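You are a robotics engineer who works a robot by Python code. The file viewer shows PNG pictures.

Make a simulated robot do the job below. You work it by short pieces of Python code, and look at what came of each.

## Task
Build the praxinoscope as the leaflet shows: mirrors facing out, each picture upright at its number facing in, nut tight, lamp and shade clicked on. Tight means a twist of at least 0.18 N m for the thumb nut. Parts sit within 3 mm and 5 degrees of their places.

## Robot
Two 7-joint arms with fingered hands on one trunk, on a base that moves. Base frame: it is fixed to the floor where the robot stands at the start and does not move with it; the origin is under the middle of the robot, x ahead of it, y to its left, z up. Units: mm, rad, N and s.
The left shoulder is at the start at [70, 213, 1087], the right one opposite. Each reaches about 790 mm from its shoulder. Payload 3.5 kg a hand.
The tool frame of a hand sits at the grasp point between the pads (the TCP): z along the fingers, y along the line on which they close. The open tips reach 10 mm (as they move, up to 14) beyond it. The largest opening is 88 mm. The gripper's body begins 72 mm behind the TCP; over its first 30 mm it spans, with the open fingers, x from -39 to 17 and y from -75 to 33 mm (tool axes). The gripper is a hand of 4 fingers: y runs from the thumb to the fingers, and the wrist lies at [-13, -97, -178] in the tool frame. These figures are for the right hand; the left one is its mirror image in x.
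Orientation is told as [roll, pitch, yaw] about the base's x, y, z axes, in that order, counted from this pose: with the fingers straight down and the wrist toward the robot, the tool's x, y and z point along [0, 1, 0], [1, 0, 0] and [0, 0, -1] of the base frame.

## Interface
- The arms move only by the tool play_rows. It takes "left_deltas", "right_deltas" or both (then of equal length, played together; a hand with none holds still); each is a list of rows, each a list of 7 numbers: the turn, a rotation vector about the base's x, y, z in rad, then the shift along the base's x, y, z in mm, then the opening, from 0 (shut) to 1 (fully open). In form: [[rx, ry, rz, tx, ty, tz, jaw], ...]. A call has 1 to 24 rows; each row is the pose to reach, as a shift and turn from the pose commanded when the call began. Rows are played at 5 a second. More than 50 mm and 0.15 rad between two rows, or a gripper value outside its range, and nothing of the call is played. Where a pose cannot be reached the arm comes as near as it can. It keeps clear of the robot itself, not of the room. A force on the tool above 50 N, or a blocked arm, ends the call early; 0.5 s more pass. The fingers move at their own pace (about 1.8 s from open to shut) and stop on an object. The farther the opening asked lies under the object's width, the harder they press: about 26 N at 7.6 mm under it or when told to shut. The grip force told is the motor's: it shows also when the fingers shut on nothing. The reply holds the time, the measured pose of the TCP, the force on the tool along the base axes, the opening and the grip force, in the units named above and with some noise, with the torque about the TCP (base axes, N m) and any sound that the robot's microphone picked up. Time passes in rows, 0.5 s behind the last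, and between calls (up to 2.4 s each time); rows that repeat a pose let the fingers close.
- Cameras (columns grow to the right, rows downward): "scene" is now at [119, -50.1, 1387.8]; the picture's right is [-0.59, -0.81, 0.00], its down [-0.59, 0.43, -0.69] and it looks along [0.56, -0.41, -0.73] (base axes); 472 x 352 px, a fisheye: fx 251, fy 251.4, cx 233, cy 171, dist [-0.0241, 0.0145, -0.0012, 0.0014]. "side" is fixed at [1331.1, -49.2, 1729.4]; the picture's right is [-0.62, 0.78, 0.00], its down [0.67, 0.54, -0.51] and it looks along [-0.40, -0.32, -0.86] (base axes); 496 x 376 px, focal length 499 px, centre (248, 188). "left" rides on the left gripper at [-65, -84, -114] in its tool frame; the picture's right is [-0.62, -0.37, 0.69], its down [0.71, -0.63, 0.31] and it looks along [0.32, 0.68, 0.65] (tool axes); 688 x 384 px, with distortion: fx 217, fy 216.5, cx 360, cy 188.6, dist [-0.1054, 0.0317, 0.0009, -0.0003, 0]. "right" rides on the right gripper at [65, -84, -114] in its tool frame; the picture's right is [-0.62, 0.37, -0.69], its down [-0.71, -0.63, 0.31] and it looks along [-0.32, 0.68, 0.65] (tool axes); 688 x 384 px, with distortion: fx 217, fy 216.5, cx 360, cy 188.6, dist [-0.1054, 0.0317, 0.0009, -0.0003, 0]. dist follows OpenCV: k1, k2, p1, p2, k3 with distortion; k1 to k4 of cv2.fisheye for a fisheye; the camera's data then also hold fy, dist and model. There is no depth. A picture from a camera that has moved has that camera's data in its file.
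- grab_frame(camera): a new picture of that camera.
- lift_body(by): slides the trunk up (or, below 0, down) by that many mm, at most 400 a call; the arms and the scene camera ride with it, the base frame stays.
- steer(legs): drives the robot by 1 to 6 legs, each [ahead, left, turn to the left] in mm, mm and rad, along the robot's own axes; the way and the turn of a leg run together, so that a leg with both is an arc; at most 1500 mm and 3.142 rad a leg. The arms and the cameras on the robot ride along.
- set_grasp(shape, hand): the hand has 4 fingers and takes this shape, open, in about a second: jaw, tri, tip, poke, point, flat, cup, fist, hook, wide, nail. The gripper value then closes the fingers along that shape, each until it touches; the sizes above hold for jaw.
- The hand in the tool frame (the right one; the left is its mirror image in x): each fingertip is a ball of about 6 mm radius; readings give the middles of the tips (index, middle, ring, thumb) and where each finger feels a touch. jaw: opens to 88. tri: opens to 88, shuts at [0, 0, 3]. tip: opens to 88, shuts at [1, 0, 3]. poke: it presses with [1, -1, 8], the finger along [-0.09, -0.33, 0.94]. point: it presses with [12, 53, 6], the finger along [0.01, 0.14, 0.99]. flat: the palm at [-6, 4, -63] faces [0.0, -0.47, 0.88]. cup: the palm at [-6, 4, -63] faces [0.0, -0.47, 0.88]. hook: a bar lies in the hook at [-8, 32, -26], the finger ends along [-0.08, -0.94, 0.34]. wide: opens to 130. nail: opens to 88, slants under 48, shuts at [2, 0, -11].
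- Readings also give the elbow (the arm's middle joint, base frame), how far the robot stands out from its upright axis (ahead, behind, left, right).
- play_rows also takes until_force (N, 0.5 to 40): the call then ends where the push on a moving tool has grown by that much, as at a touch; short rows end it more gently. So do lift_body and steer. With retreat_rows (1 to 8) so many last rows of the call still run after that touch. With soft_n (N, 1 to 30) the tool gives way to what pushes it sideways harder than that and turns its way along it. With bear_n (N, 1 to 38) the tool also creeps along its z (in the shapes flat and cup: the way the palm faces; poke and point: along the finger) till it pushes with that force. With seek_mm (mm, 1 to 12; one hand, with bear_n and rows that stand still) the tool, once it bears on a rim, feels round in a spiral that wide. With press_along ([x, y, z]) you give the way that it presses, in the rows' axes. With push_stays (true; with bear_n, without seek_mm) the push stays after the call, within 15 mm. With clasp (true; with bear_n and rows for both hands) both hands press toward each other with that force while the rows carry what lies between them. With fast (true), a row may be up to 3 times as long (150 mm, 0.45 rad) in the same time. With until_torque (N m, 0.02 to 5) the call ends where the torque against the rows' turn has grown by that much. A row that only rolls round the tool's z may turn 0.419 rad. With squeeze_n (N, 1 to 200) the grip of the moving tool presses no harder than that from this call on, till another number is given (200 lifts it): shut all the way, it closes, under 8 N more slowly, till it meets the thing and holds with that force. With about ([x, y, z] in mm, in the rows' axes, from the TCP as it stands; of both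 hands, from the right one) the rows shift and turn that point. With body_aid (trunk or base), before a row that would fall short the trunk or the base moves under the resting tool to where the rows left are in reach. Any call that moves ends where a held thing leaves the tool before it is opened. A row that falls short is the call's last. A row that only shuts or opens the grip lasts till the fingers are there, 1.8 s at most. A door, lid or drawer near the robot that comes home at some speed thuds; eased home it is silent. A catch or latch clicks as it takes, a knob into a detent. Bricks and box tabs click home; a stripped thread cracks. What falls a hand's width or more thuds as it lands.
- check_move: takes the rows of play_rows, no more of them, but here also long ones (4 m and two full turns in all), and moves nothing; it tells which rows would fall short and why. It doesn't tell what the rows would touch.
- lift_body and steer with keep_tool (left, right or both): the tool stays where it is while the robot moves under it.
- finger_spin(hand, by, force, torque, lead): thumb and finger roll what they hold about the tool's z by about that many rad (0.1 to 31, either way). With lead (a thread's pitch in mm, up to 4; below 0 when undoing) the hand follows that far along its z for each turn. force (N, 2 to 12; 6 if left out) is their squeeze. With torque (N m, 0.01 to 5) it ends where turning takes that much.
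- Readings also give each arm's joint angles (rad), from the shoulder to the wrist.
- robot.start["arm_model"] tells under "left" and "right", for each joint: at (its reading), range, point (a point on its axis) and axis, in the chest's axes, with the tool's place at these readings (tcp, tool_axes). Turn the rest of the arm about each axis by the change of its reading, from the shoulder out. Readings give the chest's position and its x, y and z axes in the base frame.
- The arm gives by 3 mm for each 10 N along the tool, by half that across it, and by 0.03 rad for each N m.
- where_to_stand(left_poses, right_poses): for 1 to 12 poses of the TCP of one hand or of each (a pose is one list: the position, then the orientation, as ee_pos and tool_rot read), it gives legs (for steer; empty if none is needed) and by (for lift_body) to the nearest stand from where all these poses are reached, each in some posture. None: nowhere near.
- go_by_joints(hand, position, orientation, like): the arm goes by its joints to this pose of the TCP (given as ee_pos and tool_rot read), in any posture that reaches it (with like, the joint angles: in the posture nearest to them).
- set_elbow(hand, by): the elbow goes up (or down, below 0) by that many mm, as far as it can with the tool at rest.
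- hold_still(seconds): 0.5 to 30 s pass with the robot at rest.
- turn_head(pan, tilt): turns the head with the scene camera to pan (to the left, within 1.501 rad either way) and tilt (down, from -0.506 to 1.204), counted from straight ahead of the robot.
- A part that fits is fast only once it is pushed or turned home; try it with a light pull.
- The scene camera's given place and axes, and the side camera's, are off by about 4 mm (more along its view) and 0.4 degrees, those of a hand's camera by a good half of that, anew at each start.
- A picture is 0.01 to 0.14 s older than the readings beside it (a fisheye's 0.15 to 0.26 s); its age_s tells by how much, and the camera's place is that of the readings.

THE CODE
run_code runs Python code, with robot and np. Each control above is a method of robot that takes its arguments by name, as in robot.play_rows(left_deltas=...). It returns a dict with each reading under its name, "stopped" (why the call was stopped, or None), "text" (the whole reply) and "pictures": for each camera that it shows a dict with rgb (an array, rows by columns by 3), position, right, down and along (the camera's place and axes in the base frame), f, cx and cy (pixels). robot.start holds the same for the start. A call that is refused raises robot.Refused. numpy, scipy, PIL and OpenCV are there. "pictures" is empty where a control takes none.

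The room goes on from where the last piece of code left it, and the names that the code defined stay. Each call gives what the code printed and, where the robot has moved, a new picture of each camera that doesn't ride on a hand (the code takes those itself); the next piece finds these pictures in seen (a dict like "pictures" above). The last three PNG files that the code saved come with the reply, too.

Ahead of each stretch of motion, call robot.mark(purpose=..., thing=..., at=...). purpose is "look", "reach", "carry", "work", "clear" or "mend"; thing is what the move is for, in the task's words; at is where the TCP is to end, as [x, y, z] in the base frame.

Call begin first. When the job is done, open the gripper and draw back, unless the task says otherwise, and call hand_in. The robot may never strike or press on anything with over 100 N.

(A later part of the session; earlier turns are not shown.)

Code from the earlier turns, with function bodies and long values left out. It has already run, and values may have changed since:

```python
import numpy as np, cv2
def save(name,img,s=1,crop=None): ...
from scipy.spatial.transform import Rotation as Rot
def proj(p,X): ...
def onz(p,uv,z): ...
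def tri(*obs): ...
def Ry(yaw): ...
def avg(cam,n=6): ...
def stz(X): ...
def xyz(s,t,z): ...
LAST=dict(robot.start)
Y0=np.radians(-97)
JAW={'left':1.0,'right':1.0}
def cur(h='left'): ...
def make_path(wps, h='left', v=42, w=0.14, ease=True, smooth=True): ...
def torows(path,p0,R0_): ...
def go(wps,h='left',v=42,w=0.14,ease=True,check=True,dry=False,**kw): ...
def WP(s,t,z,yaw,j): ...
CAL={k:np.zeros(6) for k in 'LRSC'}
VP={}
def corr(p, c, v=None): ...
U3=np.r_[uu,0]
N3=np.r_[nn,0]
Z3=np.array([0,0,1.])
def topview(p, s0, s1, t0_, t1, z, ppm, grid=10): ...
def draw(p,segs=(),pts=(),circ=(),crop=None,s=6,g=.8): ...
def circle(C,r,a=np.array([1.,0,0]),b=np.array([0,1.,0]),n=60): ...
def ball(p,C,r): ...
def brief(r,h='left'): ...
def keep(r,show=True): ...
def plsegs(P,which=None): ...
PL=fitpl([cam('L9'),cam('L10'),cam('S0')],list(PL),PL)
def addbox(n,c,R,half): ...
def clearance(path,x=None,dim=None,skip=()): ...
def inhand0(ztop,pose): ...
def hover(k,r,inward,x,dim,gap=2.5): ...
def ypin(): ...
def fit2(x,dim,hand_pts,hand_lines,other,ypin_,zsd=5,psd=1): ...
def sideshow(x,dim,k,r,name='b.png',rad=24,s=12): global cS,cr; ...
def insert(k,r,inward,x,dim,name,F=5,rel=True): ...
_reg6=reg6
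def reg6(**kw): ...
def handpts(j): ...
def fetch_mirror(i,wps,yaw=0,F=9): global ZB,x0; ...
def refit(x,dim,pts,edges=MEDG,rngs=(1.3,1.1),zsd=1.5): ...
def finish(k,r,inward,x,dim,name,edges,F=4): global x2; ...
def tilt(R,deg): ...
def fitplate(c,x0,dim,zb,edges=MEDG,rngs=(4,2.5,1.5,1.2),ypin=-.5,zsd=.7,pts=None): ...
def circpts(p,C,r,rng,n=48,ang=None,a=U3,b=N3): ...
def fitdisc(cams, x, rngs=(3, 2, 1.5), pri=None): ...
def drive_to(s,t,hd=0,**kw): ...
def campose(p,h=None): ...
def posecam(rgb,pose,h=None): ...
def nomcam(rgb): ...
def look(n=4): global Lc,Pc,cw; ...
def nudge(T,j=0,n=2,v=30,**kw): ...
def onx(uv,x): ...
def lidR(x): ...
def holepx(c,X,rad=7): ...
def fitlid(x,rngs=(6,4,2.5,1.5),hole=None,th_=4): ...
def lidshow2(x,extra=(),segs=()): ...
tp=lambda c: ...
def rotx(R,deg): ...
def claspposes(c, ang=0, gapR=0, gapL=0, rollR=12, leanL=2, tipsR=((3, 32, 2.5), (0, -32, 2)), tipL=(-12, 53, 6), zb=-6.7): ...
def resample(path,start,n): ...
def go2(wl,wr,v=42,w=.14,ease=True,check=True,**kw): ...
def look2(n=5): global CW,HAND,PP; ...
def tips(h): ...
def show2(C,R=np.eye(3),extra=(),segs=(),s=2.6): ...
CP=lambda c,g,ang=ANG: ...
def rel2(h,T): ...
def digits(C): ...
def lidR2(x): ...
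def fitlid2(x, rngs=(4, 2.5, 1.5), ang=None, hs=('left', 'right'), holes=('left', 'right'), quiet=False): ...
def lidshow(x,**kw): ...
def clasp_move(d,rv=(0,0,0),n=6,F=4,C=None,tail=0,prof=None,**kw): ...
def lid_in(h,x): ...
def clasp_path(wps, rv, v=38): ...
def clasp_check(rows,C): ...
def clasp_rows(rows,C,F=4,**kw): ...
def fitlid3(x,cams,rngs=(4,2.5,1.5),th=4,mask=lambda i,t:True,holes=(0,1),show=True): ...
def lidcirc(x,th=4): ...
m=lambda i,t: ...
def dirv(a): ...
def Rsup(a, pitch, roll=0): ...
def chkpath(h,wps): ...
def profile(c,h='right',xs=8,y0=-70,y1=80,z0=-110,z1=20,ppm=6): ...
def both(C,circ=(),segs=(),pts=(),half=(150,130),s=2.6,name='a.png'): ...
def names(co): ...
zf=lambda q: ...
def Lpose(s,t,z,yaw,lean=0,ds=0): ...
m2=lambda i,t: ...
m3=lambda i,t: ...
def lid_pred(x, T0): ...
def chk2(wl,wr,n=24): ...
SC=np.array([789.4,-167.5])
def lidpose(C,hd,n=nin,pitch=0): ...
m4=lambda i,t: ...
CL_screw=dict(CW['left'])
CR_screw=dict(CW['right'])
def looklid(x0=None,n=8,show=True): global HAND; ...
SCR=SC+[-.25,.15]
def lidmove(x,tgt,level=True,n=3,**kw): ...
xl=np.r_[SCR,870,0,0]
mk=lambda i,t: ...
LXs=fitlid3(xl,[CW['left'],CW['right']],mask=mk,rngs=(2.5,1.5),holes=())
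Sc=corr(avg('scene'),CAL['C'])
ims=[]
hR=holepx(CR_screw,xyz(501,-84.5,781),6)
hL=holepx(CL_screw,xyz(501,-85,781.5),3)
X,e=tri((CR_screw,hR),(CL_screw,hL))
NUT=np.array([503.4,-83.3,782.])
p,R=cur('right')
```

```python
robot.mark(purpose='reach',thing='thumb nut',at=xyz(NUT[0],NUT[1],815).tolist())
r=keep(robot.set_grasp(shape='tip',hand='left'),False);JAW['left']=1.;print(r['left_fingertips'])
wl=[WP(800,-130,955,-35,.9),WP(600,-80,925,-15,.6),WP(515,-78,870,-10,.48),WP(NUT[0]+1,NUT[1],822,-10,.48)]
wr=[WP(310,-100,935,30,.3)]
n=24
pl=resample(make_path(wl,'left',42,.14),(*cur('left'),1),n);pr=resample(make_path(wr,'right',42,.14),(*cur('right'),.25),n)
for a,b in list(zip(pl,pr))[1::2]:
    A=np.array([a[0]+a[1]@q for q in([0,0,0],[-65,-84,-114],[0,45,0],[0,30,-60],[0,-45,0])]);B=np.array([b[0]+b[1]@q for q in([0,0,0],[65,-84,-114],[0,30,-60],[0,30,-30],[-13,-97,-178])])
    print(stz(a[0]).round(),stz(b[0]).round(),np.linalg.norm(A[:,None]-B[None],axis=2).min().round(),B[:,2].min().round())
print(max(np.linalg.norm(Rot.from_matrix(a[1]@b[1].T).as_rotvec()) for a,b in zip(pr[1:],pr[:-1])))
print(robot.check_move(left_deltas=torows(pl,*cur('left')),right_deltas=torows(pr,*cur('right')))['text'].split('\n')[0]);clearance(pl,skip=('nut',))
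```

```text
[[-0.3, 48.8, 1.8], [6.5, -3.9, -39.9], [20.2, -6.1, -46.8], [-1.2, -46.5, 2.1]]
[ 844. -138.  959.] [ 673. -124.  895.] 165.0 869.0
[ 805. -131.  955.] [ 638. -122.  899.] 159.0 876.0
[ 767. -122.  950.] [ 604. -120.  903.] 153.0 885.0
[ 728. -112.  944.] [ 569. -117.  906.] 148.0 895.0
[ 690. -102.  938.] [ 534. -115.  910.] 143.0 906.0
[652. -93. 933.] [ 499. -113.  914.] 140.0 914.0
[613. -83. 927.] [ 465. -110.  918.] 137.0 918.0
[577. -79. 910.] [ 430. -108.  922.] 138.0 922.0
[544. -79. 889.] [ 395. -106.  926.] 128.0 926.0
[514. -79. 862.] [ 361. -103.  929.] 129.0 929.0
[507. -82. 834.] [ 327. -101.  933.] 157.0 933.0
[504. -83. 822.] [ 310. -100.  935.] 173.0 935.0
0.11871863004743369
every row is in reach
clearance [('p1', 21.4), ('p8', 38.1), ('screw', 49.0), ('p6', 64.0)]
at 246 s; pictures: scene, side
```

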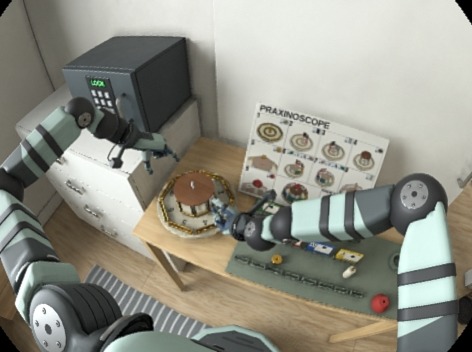

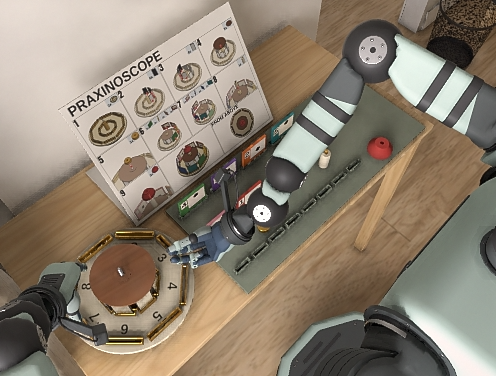

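```python
r=keep(robot.play_rows(left_deltas=torows(pl,*cur('left')),right_deltas=torows(pr,*cur('right'))),False);JAW['left']=.48;JAW['right']=.3;brief(r,'left');brief(r,'right')
look2(8)
hl=holepx(CW['left'],xyz(*NUT),6)
for o in((CR_screw,hR),(CL_screw,hL)):
    X,e=tri((CW['left'],hl),o);print(stz(X),e)
print('on z',stz(onz(CW['left'],hl,782)),proj(CW['right'],xyz(*NUT)))
xn=fitdisc([CW['left'],CR_screw],[*NUT,13.2,9.4],rngs=(2,1.5,1.2))
nutc=lambda x:[circle(xyz(*x[:3]),x[3],U3,N3),circle(xyz(x[0],x[1],x[2]-x[4]),x[3],U3,N3),circle(xyz(*x[:3]),2.7,U3,N3)]
c=CW['left'];u_,v_=np.round(proj(c,xyz(*NUT))).astype(int)
save('a.png',np.hstack([draw(c,circ=nutc(xn)+[ball(c,t,6) for t in(tips('left')[0],tips('left')[3])],crop=(u_-60,v_-45,u_+35,v_+50),s=8),draw(c,crop=(u_-30,v_-30,u_+30,v_+30),s=760/60)[:760]]))
print(LAST['left_fingertips'])
```

```text
t=251.6 stz=[503.79 -82.32 823.  ] rp=(-1,3) yaw=-10.2 F=[0.5, -0.7, 0.8] T=[0.0, 0.01, 0.01] w=42.0 g=0.1 zc=1147.8
t=251.6 stz=[ 309.62 -100.21  934.6 ] rp=(3,5) yaw=29.6 F=[0.9, 0.4, 0.0] T=[0.0, 0.04, -0.02] w=26.4 g=0.1 zc=1147.8
pose stz=[504.06 -81.69 822.57] rp=(-1,4) yaw=-10.2
pose stz=[ 310.25 -100.1   934.32] rp=(2,6) yaw=29.6
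[501.94 -83.64 781.58] [array([-0.8,  1.1]), array([ 0.8, -1.1])]
[501.31 -85.08 779.69] [array([-0.2, -0.2]), array([0.2, 0. ])]
on z [500.66 -83.39 782.  ] [203.24 103.91]
disc [502.96 -83.21 780.92  14.13  -0.15] sd [0.11 0.08 0.33 0.12 0.68] 73 0.35
[[0.5, 24.8, 2.8], [8.1, -2.8, -40.3], [21.6, -6.3, -46.4], [-0.1, -28.1, 3.0]]
at 252 s; pictures: scene, side, a.png
```

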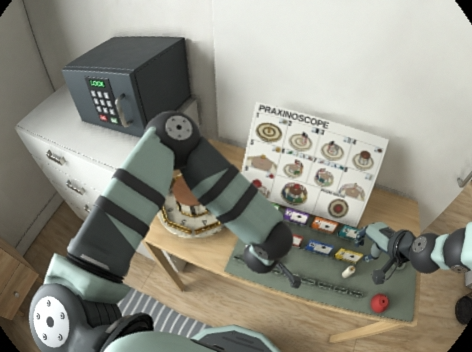

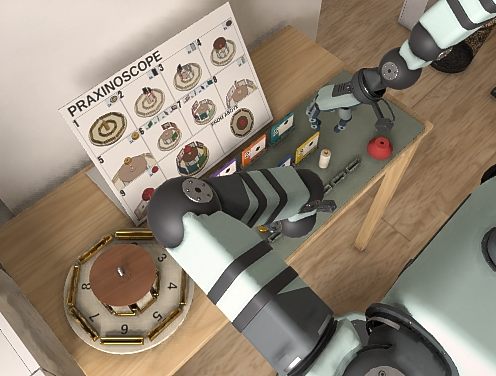

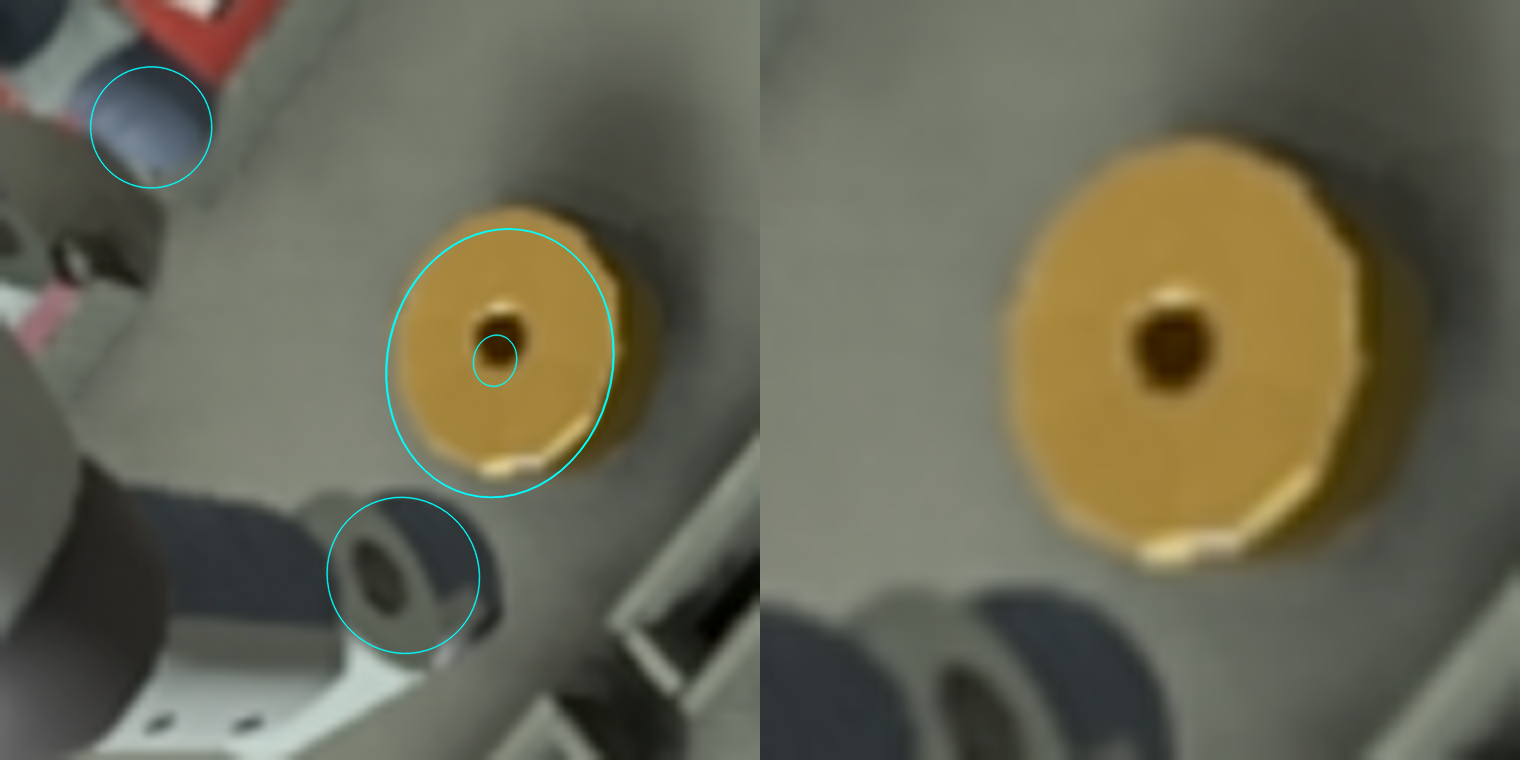

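```python
c2=CW['right'];hr=holepx(c2,xyz(501,-84,781.5),4)
X,e=tri((CW['left'],hl),(c2,hr));print(stz(X),e)
X,e=tri((CW['left'],hl),(c2,hr),(CR_screw,hR),(CL_screw,hL));print(stz(X),e)
ims=[]
for z in(780.5,):
    P=stz(onz(c,hl,z-.3));print(P)
    cs=[circle(xyz(P[0],P[1],z),14,U3,N3),circle(xyz(P[0],P[1],z-10),14,U3,N3),circle(xyz(P[0],P[1],z-13),14,U3,N3)]
    for cc in(c,c2,CL_screw):
        u_,v_=np.round(proj(cc,xyz(P[0],P[1],z-4))).astype(int);v_=max(v_,24);ims.append(draw(cc,circ=cs,crop=(u_-24,v_-24,u_+24,v_+24),s=11,g=.6))
save('a.png',np.hstack(ims))
```

```text
[501.66 -85.31 779.67] [array([-0.5, -0.1]), array([-0.3,  0.3])]
[501.97 -84.57 780.67] [array([-0.9,  0.6]), array([-0.8, -0.4]), array([-0.2, -2. ]), array([ 0.5, -0.4])]
[501.19 -84.52 780.2 ]
at 252 s; pictures: a.png
```

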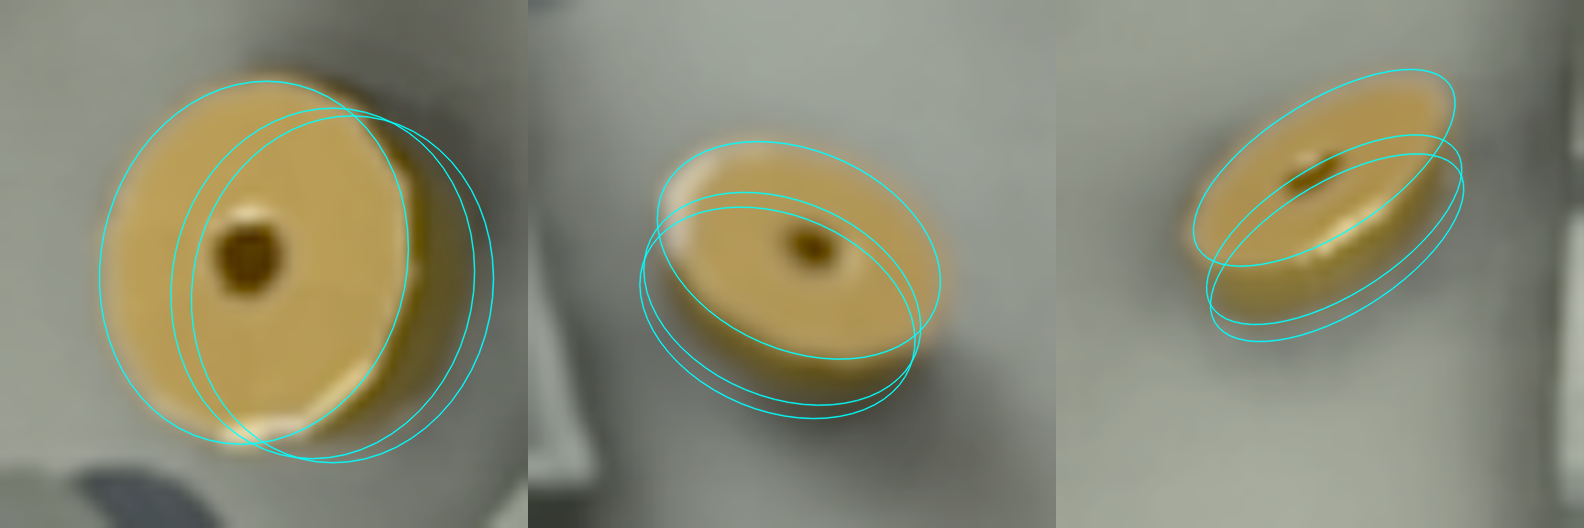

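```python
NUT=np.array([501.3,-84.6,780.3]);Rn=Ry(Y0+np.radians(-10));Tn=(xyz(*NUT)-Rn@[-.2,0,-1],Rn)
a=rel2('left',Tn)
robot.mark(purpose='reach',thing='thumb nut',at=Tn[0].tolist())
r=go([(a[0]+8*Z3,a[1],.46),(a[0],a[1],.45)],'left',v=14)
HAND='left';look(5);PP['left']=Pc;CW['left']=cw
hl=holepx(cw,xyz(*NUT),6);print('nut',stz(onz(cw,hl,780)),'in tool',Pc[1].T@(onz(cw,hl,780)-Pc[0]),LAST['left_fingertips'])
u_,v_=np.round(proj(cw,xyz(*NUT))).astype(int)
save('a.png',draw(cw,circ=nutc([*NUT,14,10])+[ball(cw,t,6) for t in(tips('left')[0],tips('left')[3])],crop=(u_-60,v_-50,u_+50,v_+60),s=7))
```

```text
t=253.1 stz=[500.48 -85.75 788.  ] rp=(2,7) yaw=-9.7 F=[0.2, 1.4, 18.4] T=[0.52, -0.22, 0.05] w=40.8 g=0.0 zc=1147.9
   > left_touch: [-, -, -, [2.6, -30.7, 8.6]]
pose stz=[500.36 -85.68 787.74] rp=(1,6) yaw=-9.8
nut [502.05 -85.66 780.  ] in tool [ 1.65 -0.26  7.74] [[0.5, 24.8, 2.8], [8.1, -2.8, -40.3], [21.6, -6.3, -46.4], [1.1, -28.5, 2.7]]
at 253 s; pictures: scene, side, a.png
```

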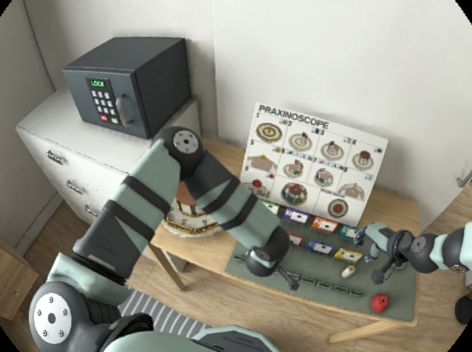

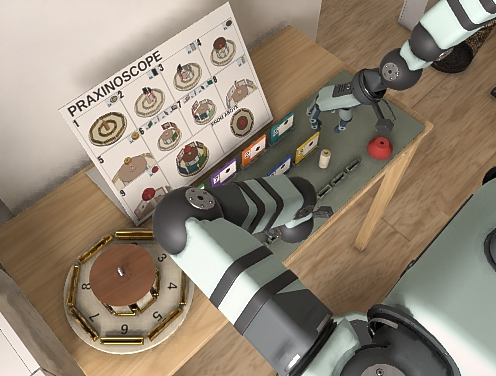

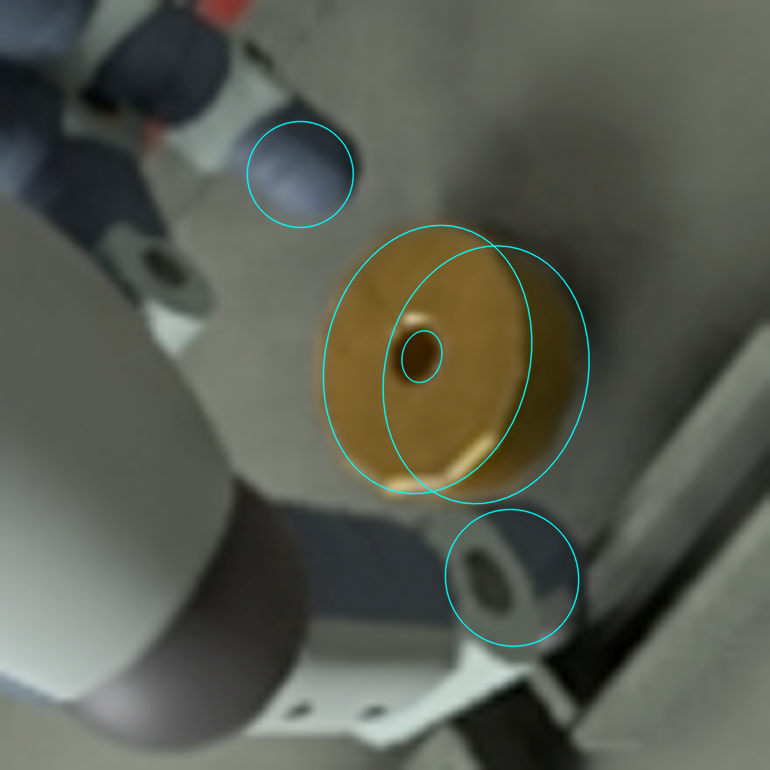

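```python
robot.mark(purpose='mend',thing='thumb nut',at=(Tn[0]+14*Z3).tolist())
rows=[[0,0,0,0,0,13,.45]]+[[0,0,float(np.radians(-52)*f_),0,0,15,.43] for f_ in(.2,.45,.7,.9,1)]
print(robot.check_move(left_deltas=rows)['text'].split('\n')[0])
r=keep(robot.play_rows(left_deltas=rows),False);JAW['left']=.43;brief(r,'left')
look(5);PP['left']=Pc;CW['left']=cw
hl2=holepx(cw,xyz(*NUT),6);print('nut',stz(onz(cw,hl2,780)),'in tool',Pc[1].T@(onz(cw,hl2,780)-Pc[0]),LAST['left_fingertips'])
u_,v_=np.round(proj(cw,xyz(*NUT))).astype(int)
save('a.png',np.hstack([draw(cw,circ=nutc([*NUT,14,10])+[ball(cw,t,6) for t in(tips('left')[0],tips('left')[3])],crop=(u_-60,v_-50,u_+50,v_+60),s=7),topview(cw,446,556,-130,-20,779,7)]))
```

```text
every row is in reach
Traceback (most recent call last):
  File "code148", line 4, in <module>
    r=keep(robot.play_rows(left_deltas=rows),False);JAW['left']=.43;brief(r,'left')
           ~~~~~~~~~~~~~~~^^^^^^^^^^^^^^^^^^
Refused: row 2 steps farther than a row can; nothing moved
at 253 s; pictures: scene, side
```

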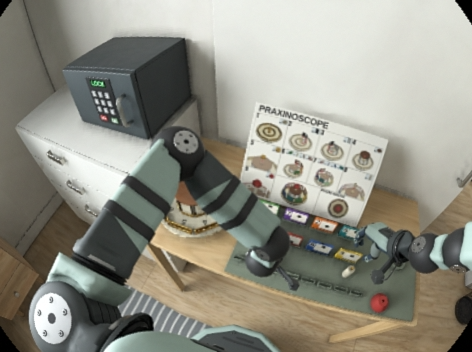

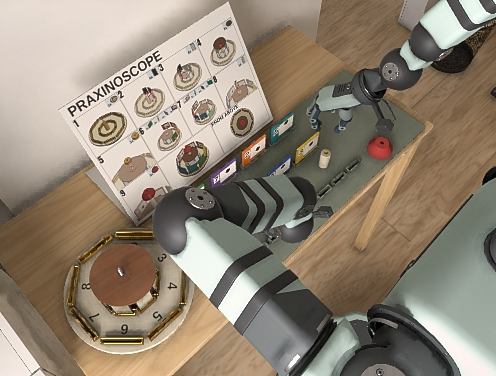

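```python
rows=[[0,0,0,0,0,13,.45]]+[[0,0,float(np.radians(-52)*f_),0,0,15,.43] for f_ in(.13,.29,.45,.61,.77,.91,1)]
r=keep(robot.play_rows(left_deltas=rows),False);JAW['left']=.43;brief(r,'left')
look(5);PP['left']=Pc;CW['left']=cw
hl2=holepx(cw,xyz(*NUT),6);print('nut',stz(onz(cw,hl2,780)),'in tool',Pc[1].T@(onz(cw,hl2,780)-Pc[0]),LAST['left_fingertips'])
u_,v_=np.round(proj(cw,xyz(*NUT))).astype(int)
save('a.png',np.hstack([draw(cw,circ=nutc([*NUT,14,10])+[ball(cw,t,6) for t in(tips('left')[0],tips('left')[3])],crop=(u_-60,v_-50,u_+50,v_+60),s=7),topview(cw,446,556,-130,-20,779,7)]))
```

```text
t=255.1 stz=[503.78 -86.35 795.5 ] rp=(-1,0) yaw=-61.8 F=[-1.7, 1.0, 0.4] T=[0.03, 0.01, 0.0] w=37.5 g=0.2 zc=1147.5
pose stz=[503.51 -85.69 795.1 ] rp=(-0,-1) yaw=-61.8
nut [501.82 -84.82 780.  ] in tool [-1.56  1.05 15.1 ] [[0.1, 23.5, 2.9], [8.1, -2.8, -40.3], [22.1, -6.4, -46.7], [-0.3, -26.1, 3.0]]
at 255 s; pictures: scene, side, a.png
```

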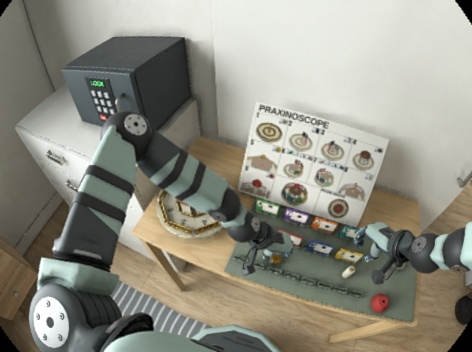

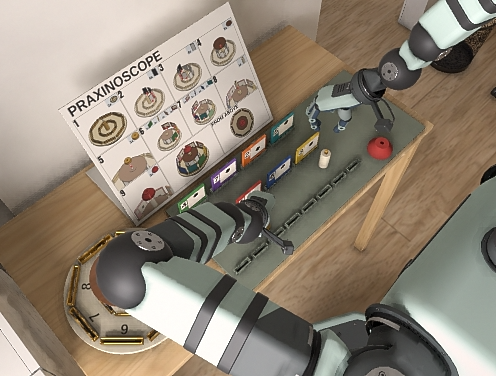

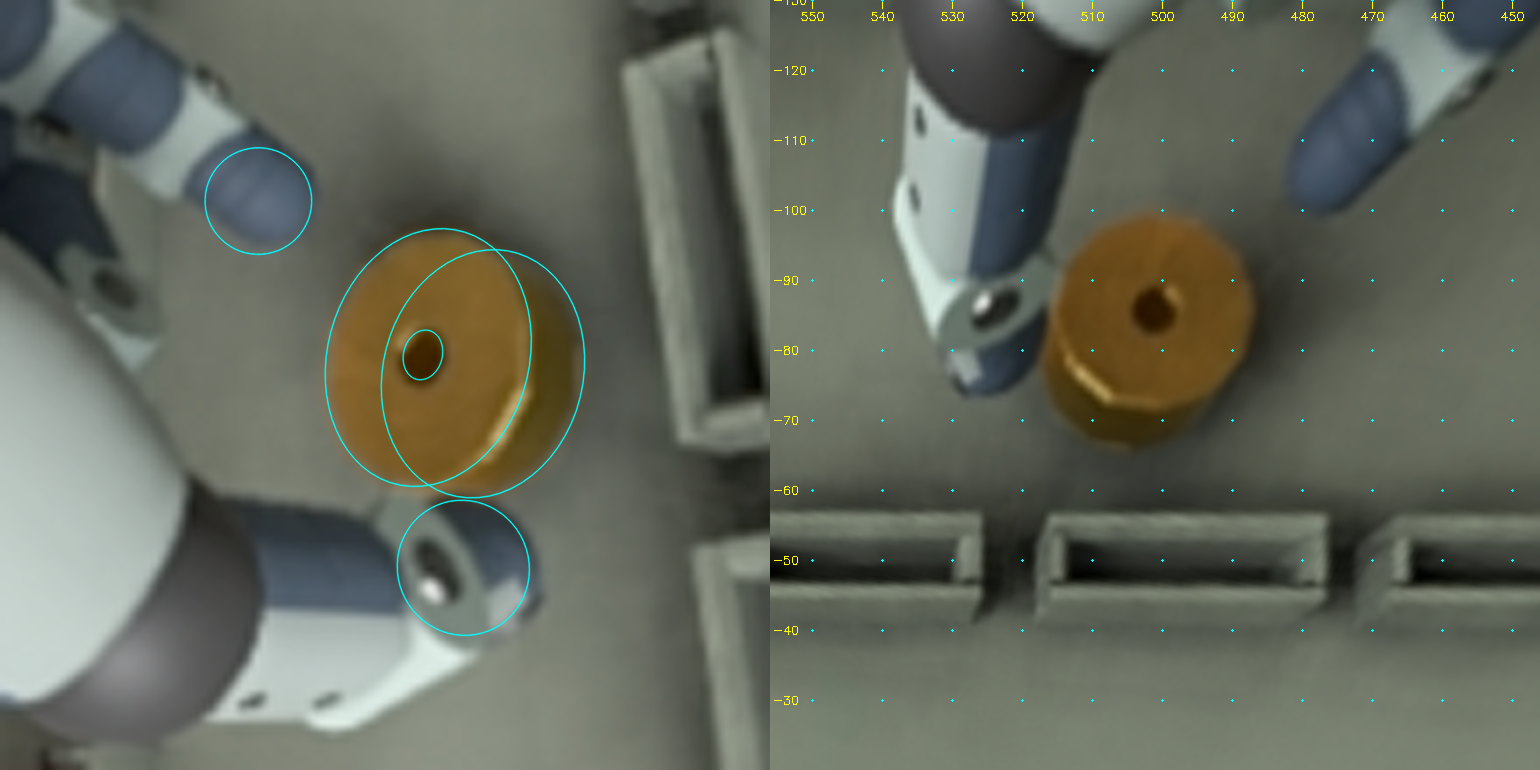

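```python
d=Pc[1]@np.array([-1.36,1.05,15.6])
robot.mark(purpose='reach',thing='thumb nut',at=(cur('left')[0]+d).tolist())
rows=[[0,0,0,*map(float,d*np.array([min(1,2*f_),min(1,2*f_),f_])),.43] for f_ in(.3,.6,.85,1)]
r=keep(robot.play_rows(left_deltas=rows,until_force=4),False);brief(r,'left')
assert not r['stopped']
look(4);hl2=holepx(cw,xyz(*NUT),6);q=Pc[1].T@(onz(cw,hl2,780)-Pc[0]);print('in tool',q)
d=Pc[1]@np.array([q[0]+.2,q[1],0])
r=keep(robot.play_rows(left_deltas=[[0,0,0,*map(float,d),j] for j in(.38,.34,0)],squeeze_n=8),False);JAW['left']=0.;brief(r,'left');print(r['left_fingertips'])
look(5);PP['left']=Pc;CW['left']=cw
hl2=holepx(cw,xyz(*NUT),6);print('nut',stz(onz(cw,hl2,780)),'in tool',Pc[1].T@(onz(cw,hl2,780)-Pc[0]))
u_,v_=np.round(proj(cw,xyz(*NUT))).astype(int);print(u_,v_)
NUTIM0=cw['rgb'].copy()
save('a.png',draw(cw,circ=nutc([*NUT,14,10])+[ball(cw,t,6) for t in(tips('left')[0],tips('left')[3])],crop=(u_-40,v_-40,u_+40,v_+40),s=10))
```

```text
t=256.2 stz=[501.04 -85.38 779.9 ] rp=(-1,0) yaw=-61.8 F=[-0.4, 0.3, -0.1] T=[0.03, 0.0, 0.01] w=37.5 g=0.0 zc=1147.4
pose stz=[501.28 -84.71 779.82] rp=(-0,1) yaw=-61.8
in tool [ 0.58  0.7  -0.18]
t=258.1 stz=[500.41 -85.96 778.6 ] rp=(0,0) yaw=-61.7 F=[0.6, -0.1, 0.1] T=[0.03, 0.02, -0.02] w=23.8 g=8.1 zc=1147.4
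   > left_mean force: [0.01, -0.1, -0.11]
   > left_touch: [[-0.4, 12.9, 3.4], -, -, [-1.2, -14.4, 2.6]]
   > right_mean force: [-0.03, -0.23, 0.02]
[[-1.2, 17.3, 3.1], [7.9, -2.0, -44.3], [20.8, -5.3, -50.9], [0.2, -18.2, 2.6]]
pose stz=[501.13 -85.34 779.39] rp=(0,0) yaw=-61.7
nut [500.8  -85.22 780.  ] in tool [-0.26  0.23 -0.61]
370 226
at 258 s; pictures: scene, side, a.png
```

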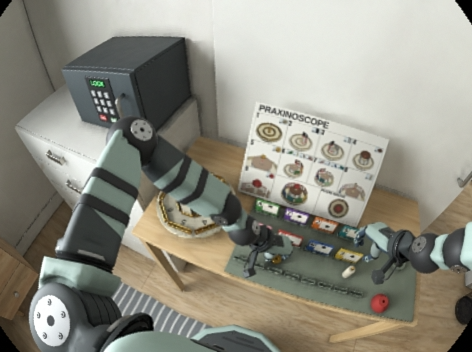

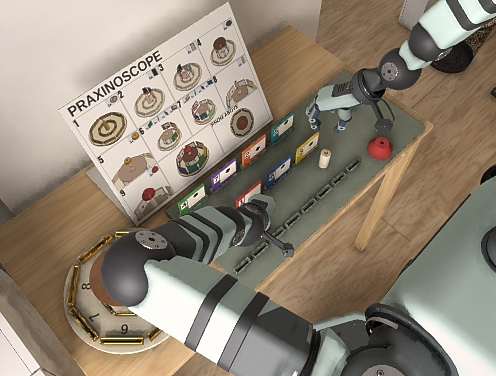

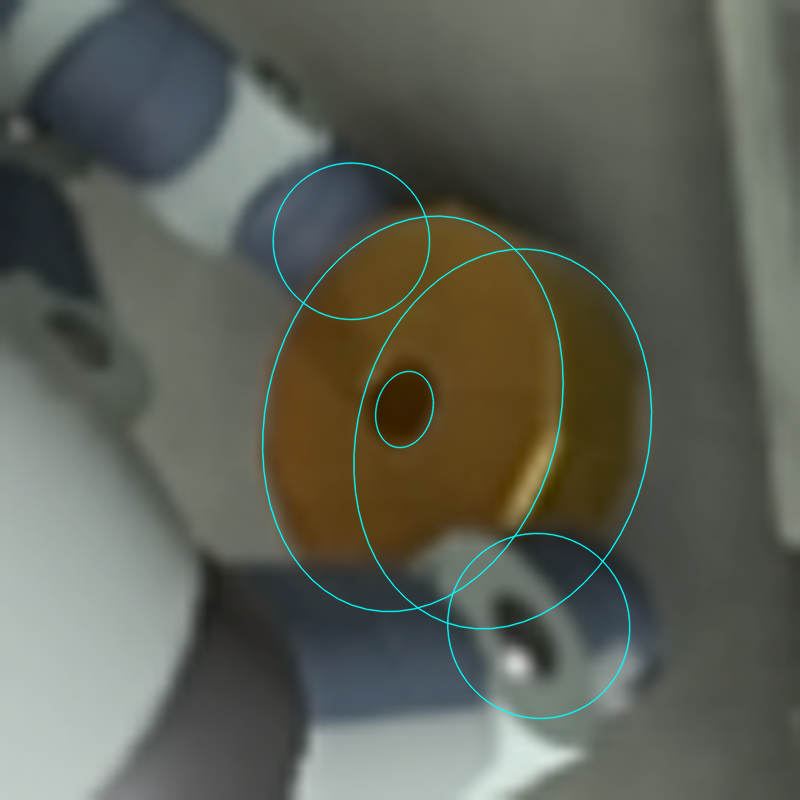

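```python
a4=270-45*3+PL['yaw'];P4=xyz(*SC,812.5)+105.5*dirv(a4);R4=rotx(Ry(Y0+np.radians(45+PL['yaw'])),0)
wl=[WP(501,-85,815,-62,0),WP(540,-80,880,-60,0),WP(690,-120,932,-50,0),WP(SC[0]-8,SC[1]+4,930,-45,0),WP(SC[0],SC[1],919,-45,0)]
wr=[WP(500,-80,925,38,.3),(P4+70*Z3+15*dirv(a4),R4,.3),(P4+32*Z3+2*dirv(a4),R4,.3)]
pl=make_path(wl,'left',30,.14);pr=make_path(wr,'right',32,.14);print(len(pl),len(pr))
k=4;pr=[(*cur('right'),.3)]*k+pr;pl=pl+[pl[-1]]*(len(pr)-len(pl));print(len(pl),len(pr))
hl_=[[0,0,0],[-65,-84,-114],[0,30,-30],[0,30,-60],[0,-45,-45],[-20,20,-65],[13,-97,-178]];hr_=[[0,0,0],[65,-84,-114],[0,33,-63],[20,25,-65],[0,35,-30],[-13,-97,-178]]
for a,b in list(zip(pl,pr))[1::2]+[(pl[-1],pr[-1])]:
    A=np.array([a[0]+a[1]@q for q in hl_]);B=np.array([b[0]+b[1]@q for q in hr_])
    print(stz(a[0]).round(),stz(b[0]).round(),np.linalg.norm(A[:,None]-B[None],axis=2).min().round(),end=' | ')
print(robot.check_move(left_deltas=torows(pl,*cur('left')),right_deltas=torows(pr,*cur('right')))['text'].split('\n')[0]);clearance(pl,skip=('nut',))
```

```text
15 15
19 19
[505. -84. 822.] [ 312. -101.  935.] 175.0 | [535. -81. 871.] [ 312. -101.  935.] 182.0 | [584. -92. 895.] [361. -95. 932.] 170.0 | [ 636. -106.  913.] [424. -88. 929.] 154.0 | [ 688. -120.  931.] [488. -81. 926.] 144.0 | [ 740. -144.  931.] [551. -81. 914.] 142.0 | [ 784. -165.  925.] [613. -82. 901.] 136.0 | [ 789. -168.  919.] [676. -83. 888.] 93.0 | [ 789. -168.  919.] [710. -90. 854.] 78.0 | [ 789. -168.  919.] [712. -92. 844.] 75.0 | every row is in reach
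clearance [('screw', 13.1), ('p1', 27.5), ('lid', 39.5), ('lid2', 39.5)]
at 258 s; pictures: scene, side
```

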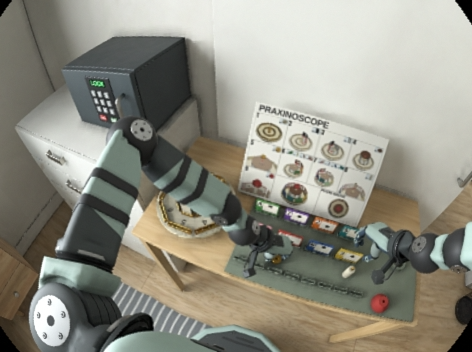

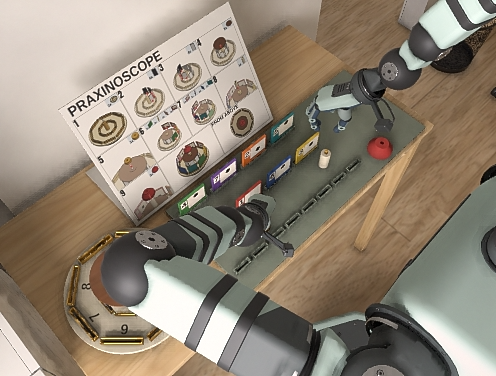

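```python
robot.mark(purpose='carry',thing='thumb nut',at=pl[-1][0].tolist())
r=keep(robot.play_rows(left_deltas=torows(pl,*cur('left')),right_deltas=torows(pr,*cur('right'))),False);JAW['right']=.3;brief(r,'left');brief(r,'right')
def regboth(n=6):
    global HAND
    for h in('right','left'):
        HAND=h;look(n);_reg6(freeyaw=False) if h=='right' else reg6();PP[h]=Pc;CW[h]=cw
regboth()
scr=[circle(xyz(*SCR,896.3),3,U3,N3),circle(xyz(*SCR,870.5),3,U3,N3)]
nin0=np.array([-.26,.23,-.9])
def nutcirc(q=nin0,R=None):
    p,Rt=PP['left'];C=p+Rt@q;R=Rt if R is None else R;return [circle(C,14,R[:,0],R[:,1]),circle(C+10*R[:,2],14,R[:,0],R[:,1]),circle(C,2.7,R[:,0],R[:,1])]
save('a.png',np.vstack([draw(CW[h],circ=scr+nutcirc(),segs=plsegs(PL),s=2) for h in('left','right')]))
print(holepx(CW['left'],PP['left'][0]+PP['left'][1]@nin0,6),hl2)
```

```text
t=263.1 stz=[ 788.59 -168.35  917.9 ] rp=(1,-3) yaw=-45.3 F=[0.7, -0.8, -0.8] T=[0.01, -0.01, 0.02] w=24.0 g=7.6 zc=1148.3
   > left_touch: [[0.1, 12.7, 2.7], -, -, [0.1, -13.0, 2.4]]
t=263.1 stz=[710.87 -90.84 845.8 ] rp=(-6,0) yaw=45.8 F=[0.4, -0.3, 0.3] T=[-0.04, -0.02, -0.01] w=26.5 g=0.2 zc=1148.3
   > left_touch: [[0.1, 12.7, 2.7], -, -, [0.1, -13.0, 2.4]]
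pose stz=[710.7  -90.75 845.54] rp=(-6,-0) yaw=45.9
reg [ 0.22 -0.3  -0.12] [ 0.14  0.13 -0.2 ] dyaw 0.0 82 med px 0.2 stz=[710.95 -91.03 845.43] rp=(-6,0) yaw=45.9
pose stz=[ 788.97 -167.74  918.09] rp=(2,-3) yaw=-45.2
reg [ 0.15 -1.04 -0.96] [-0.23 -1.31 -0.  ] dyaw -0.06 136 med px 0.27 stz=[ 789.24 -168.76  917.13] rp=(3,-3) yaw=-45.2
  platter yaw 0.63
[369.17 226.1 ] [369.5  226.03]
at 263 s; pictures: scene, side, a.png
```

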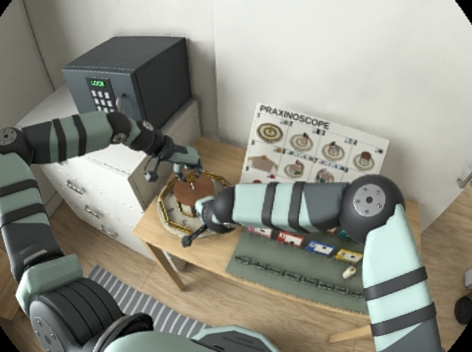

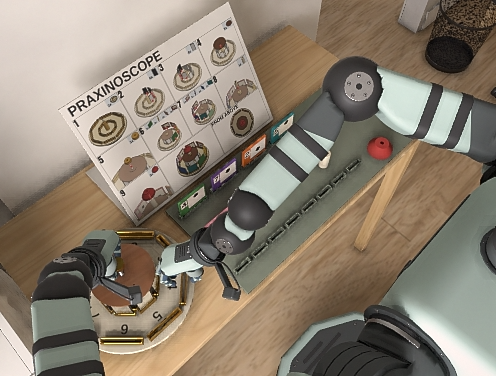

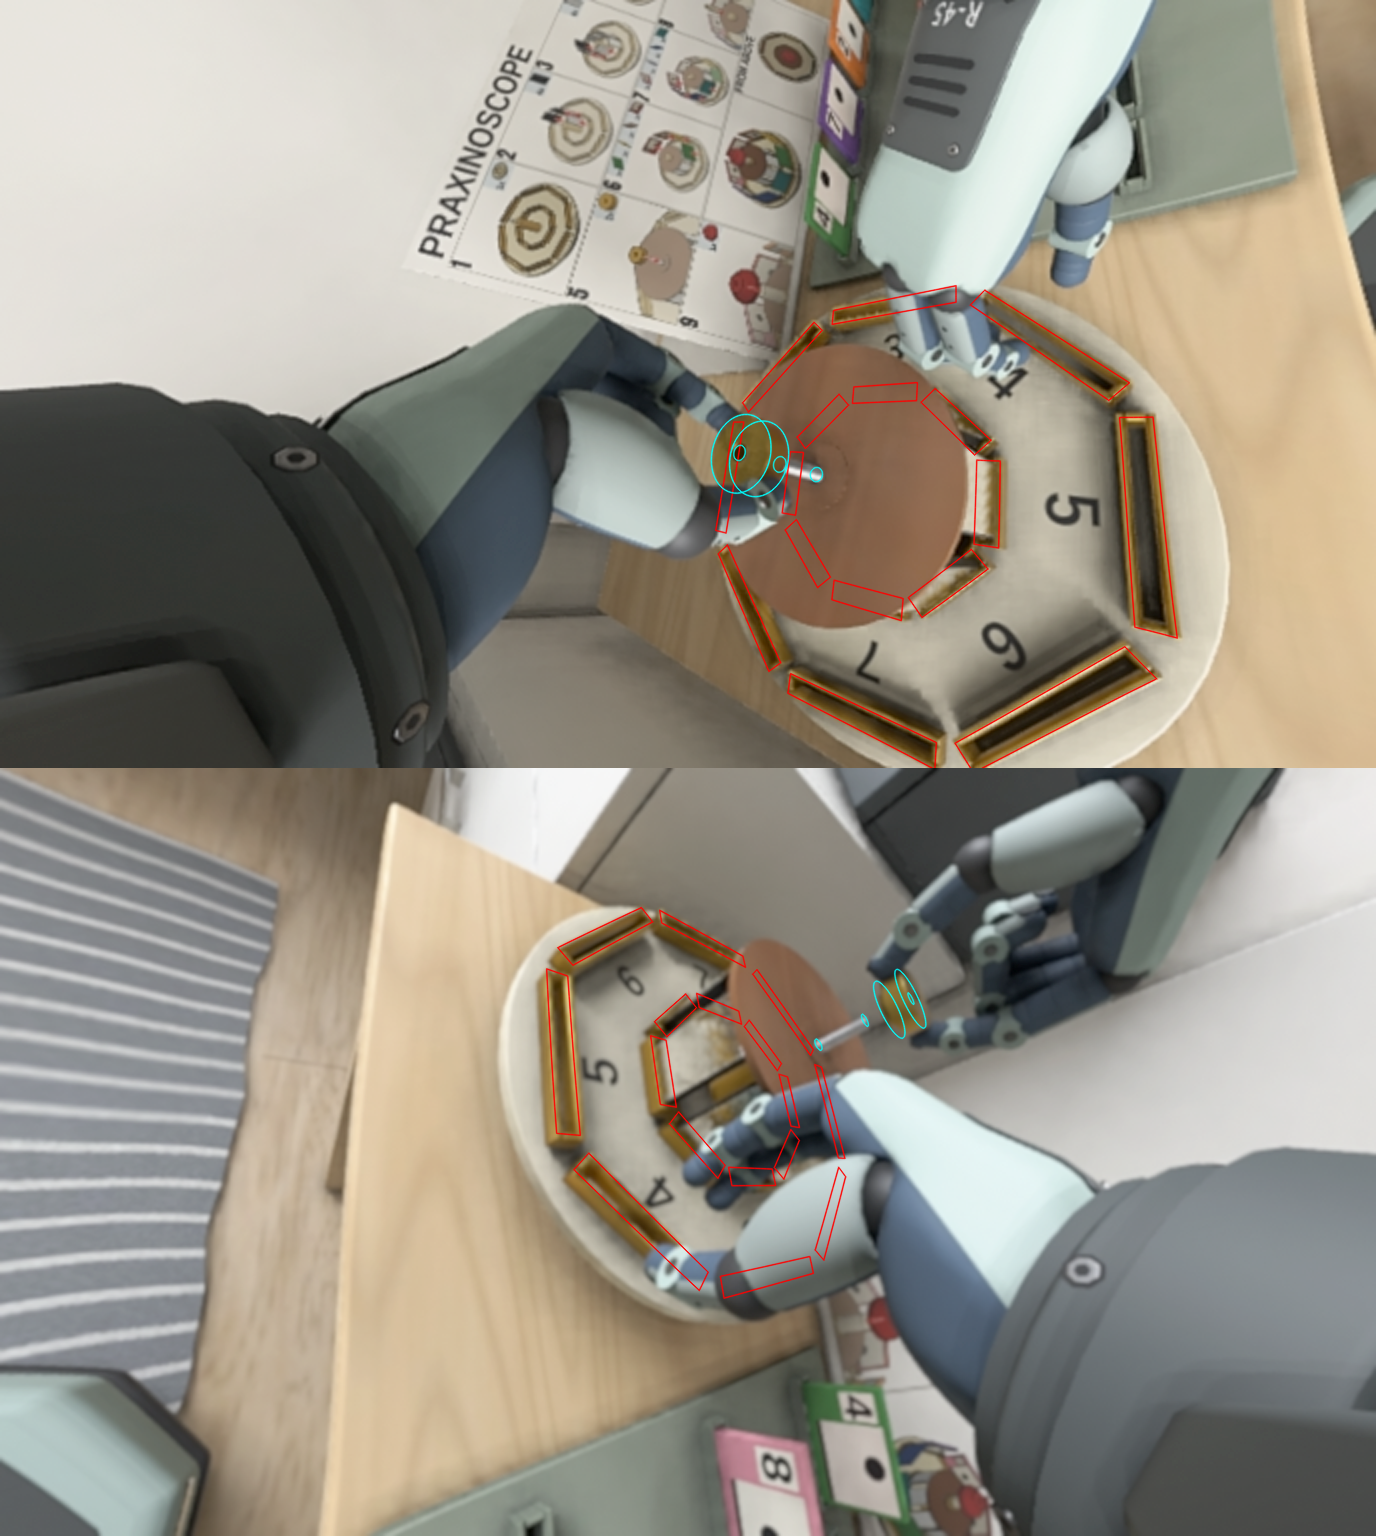

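```python
a4=270-45*3+PL['yaw'];P4=xyz(*SC,812.7)+105.5*dirv(a4);R4=Ry(Y0+np.radians(45+PL['yaw']))
a=rel2('right',(P4,R4))
robot.mark(purpose='reach',thing='platter',at=P4.tolist())
r=go([(a[0]+12*Z3,a[1],.3),(a[0],a[1],.27)],'right',v=11,until_force=4)
regboth(4);q=PP['right'][1].T@(P4-PP['right'][0]);print('rim in tool',q)
d=PP['right'][1]@np.array([0,q[1],0])
r=keep(robot.play_rows(right_deltas=[[0,0,0,*map(float,d),j] for j in(.22,.17,0)],squeeze_n=12),False);JAW['right']=0.;brief(r,'right');brief(r,'left')
regboth(8)
def nutshow(q=nin0,R=None,extra=(),z=903):
    ims=[]
    for h in('left','right'):
        u_,v_=np.round(proj(CW[h],xyz(*SC,z))).astype(int);ims.append(draw(CW[h],circ=scr+nutcirc(q,R)+list(extra),segs=[(xyz(*SCR,870),xyz(*SCR,930))],crop=(u_-39,v_-39,u_+39,v_+39),s=10,g=.6))
    save('a.png',np.hstack(ims));print('nut top centre off',stz(PP['left'][0]+PP['left'][1]@q)-[*SCR,0])
nutshow()
```

```text
t=265.0 stz=[715.59 -94.8  814.1 ] rp=(3,-6) yaw=45.4 F=[1.0, -1.2, 3.1] T=[-0.05, -0.05, 0.0] w=23.8 g=0.0 zc=1145.3
   > left_touch: [[-0.6, 12.8, 3.1], -, -, [0.1, -13.2, 2.1]]
   > right_touch: [[8.7, 19.2, 9.9], [-10.6, 17.3, 10.6], -, -]
pose stz=[714.96 -94.07 814.66] rp=(2,-7) yaw=45.4
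reg [-0.15 -0.03 -0.48] [ 0.15  0.19 -0.26] dyaw 0.0 71 med px 0.17 stz=[714.81 -94.12 814.18] rp=(2,-6) yaw=45.4
pose stz=[ 789.17 -167.64  918.99] rp=(3,-5) yaw=-45.3
reg [ 0.02 -0.35 -0.68] [-0.14 -1.27 -0.  ] dyaw 0.12 135 med px 0.29 stz=[ 789.23 -167.98  918.32] rp=(4,-4) yaw=-45.3
  platter yaw 0.75
rim in tool [-0.3  -0.88  1.47]
t=266.3 stz=[712.73 -92.83 813.8 ] rp=(2,-2) yaw=45.4 F=[-3.0, 2.3, 4.4] T=[0.04, -0.02, -0.01] w=13.1 g=11.9 zc=1144.3
   > left_mean force: [-0.05, -0.1, -0.9]
   > left_touch: [[0.1, 13.3, 3.3], -, -, [0.0, -14.5, 1.7]]
   > right_mean force: [-2.57, 2.81, 3.72]
   > right_touch: [[7.2, 5.7, 2.7], [-6.9, 6.5, 2.5], -, [1.0, -7.2, 3.1]]
t=266.3 stz=[ 789.7  -167.51  918.4 ] rp=(3,-5) yaw=-45.3 F=[-0.1, 0.6, -0.6] T=[0.02, 0.0, 0.0] w=24.0 g=8.1 zc=1144.3
   > left_mean force: [-0.05, -0.1, -0.9]
   > left_touch: [[0.1, 13.3, 3.3], -, -, [0.0, -14.5, 1.7]]
   > right_mean force: [-2.57, 2.81, 3.72]
   > right_touch: [[7.2, 5.7, 2.7], [-6.9, 6.5, 2.5], -, [1.0, -7.2, 3.1]]
pose stz=[713.79 -91.59 813.63] rp=(3,-1) yaw=45.5
reg [-0.26 -1.   -0.46] [ 0.22  0.54 -0.35] dyaw 0.0 65 med px 0.16 stz=[713.65 -92.61 813.18] rp=(3,-0) yaw=45.5
pose stz=[ 789.02 -167.46  919.09] rp=(3,-5) yaw=-45.3
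reg [ 0.26 -0.6  -1.21] [-0.27 -1.42  0.  ] dyaw -0.15 134 med px 0.27 stz=[ 789.35 -168.03  917.88] rp=(4,-4) yaw=-45.3
  platter yaw 0.6
nut top centre off [ -0.15  -0.65 918.78]
at 266 s; pictures: scene, side, a.png
```

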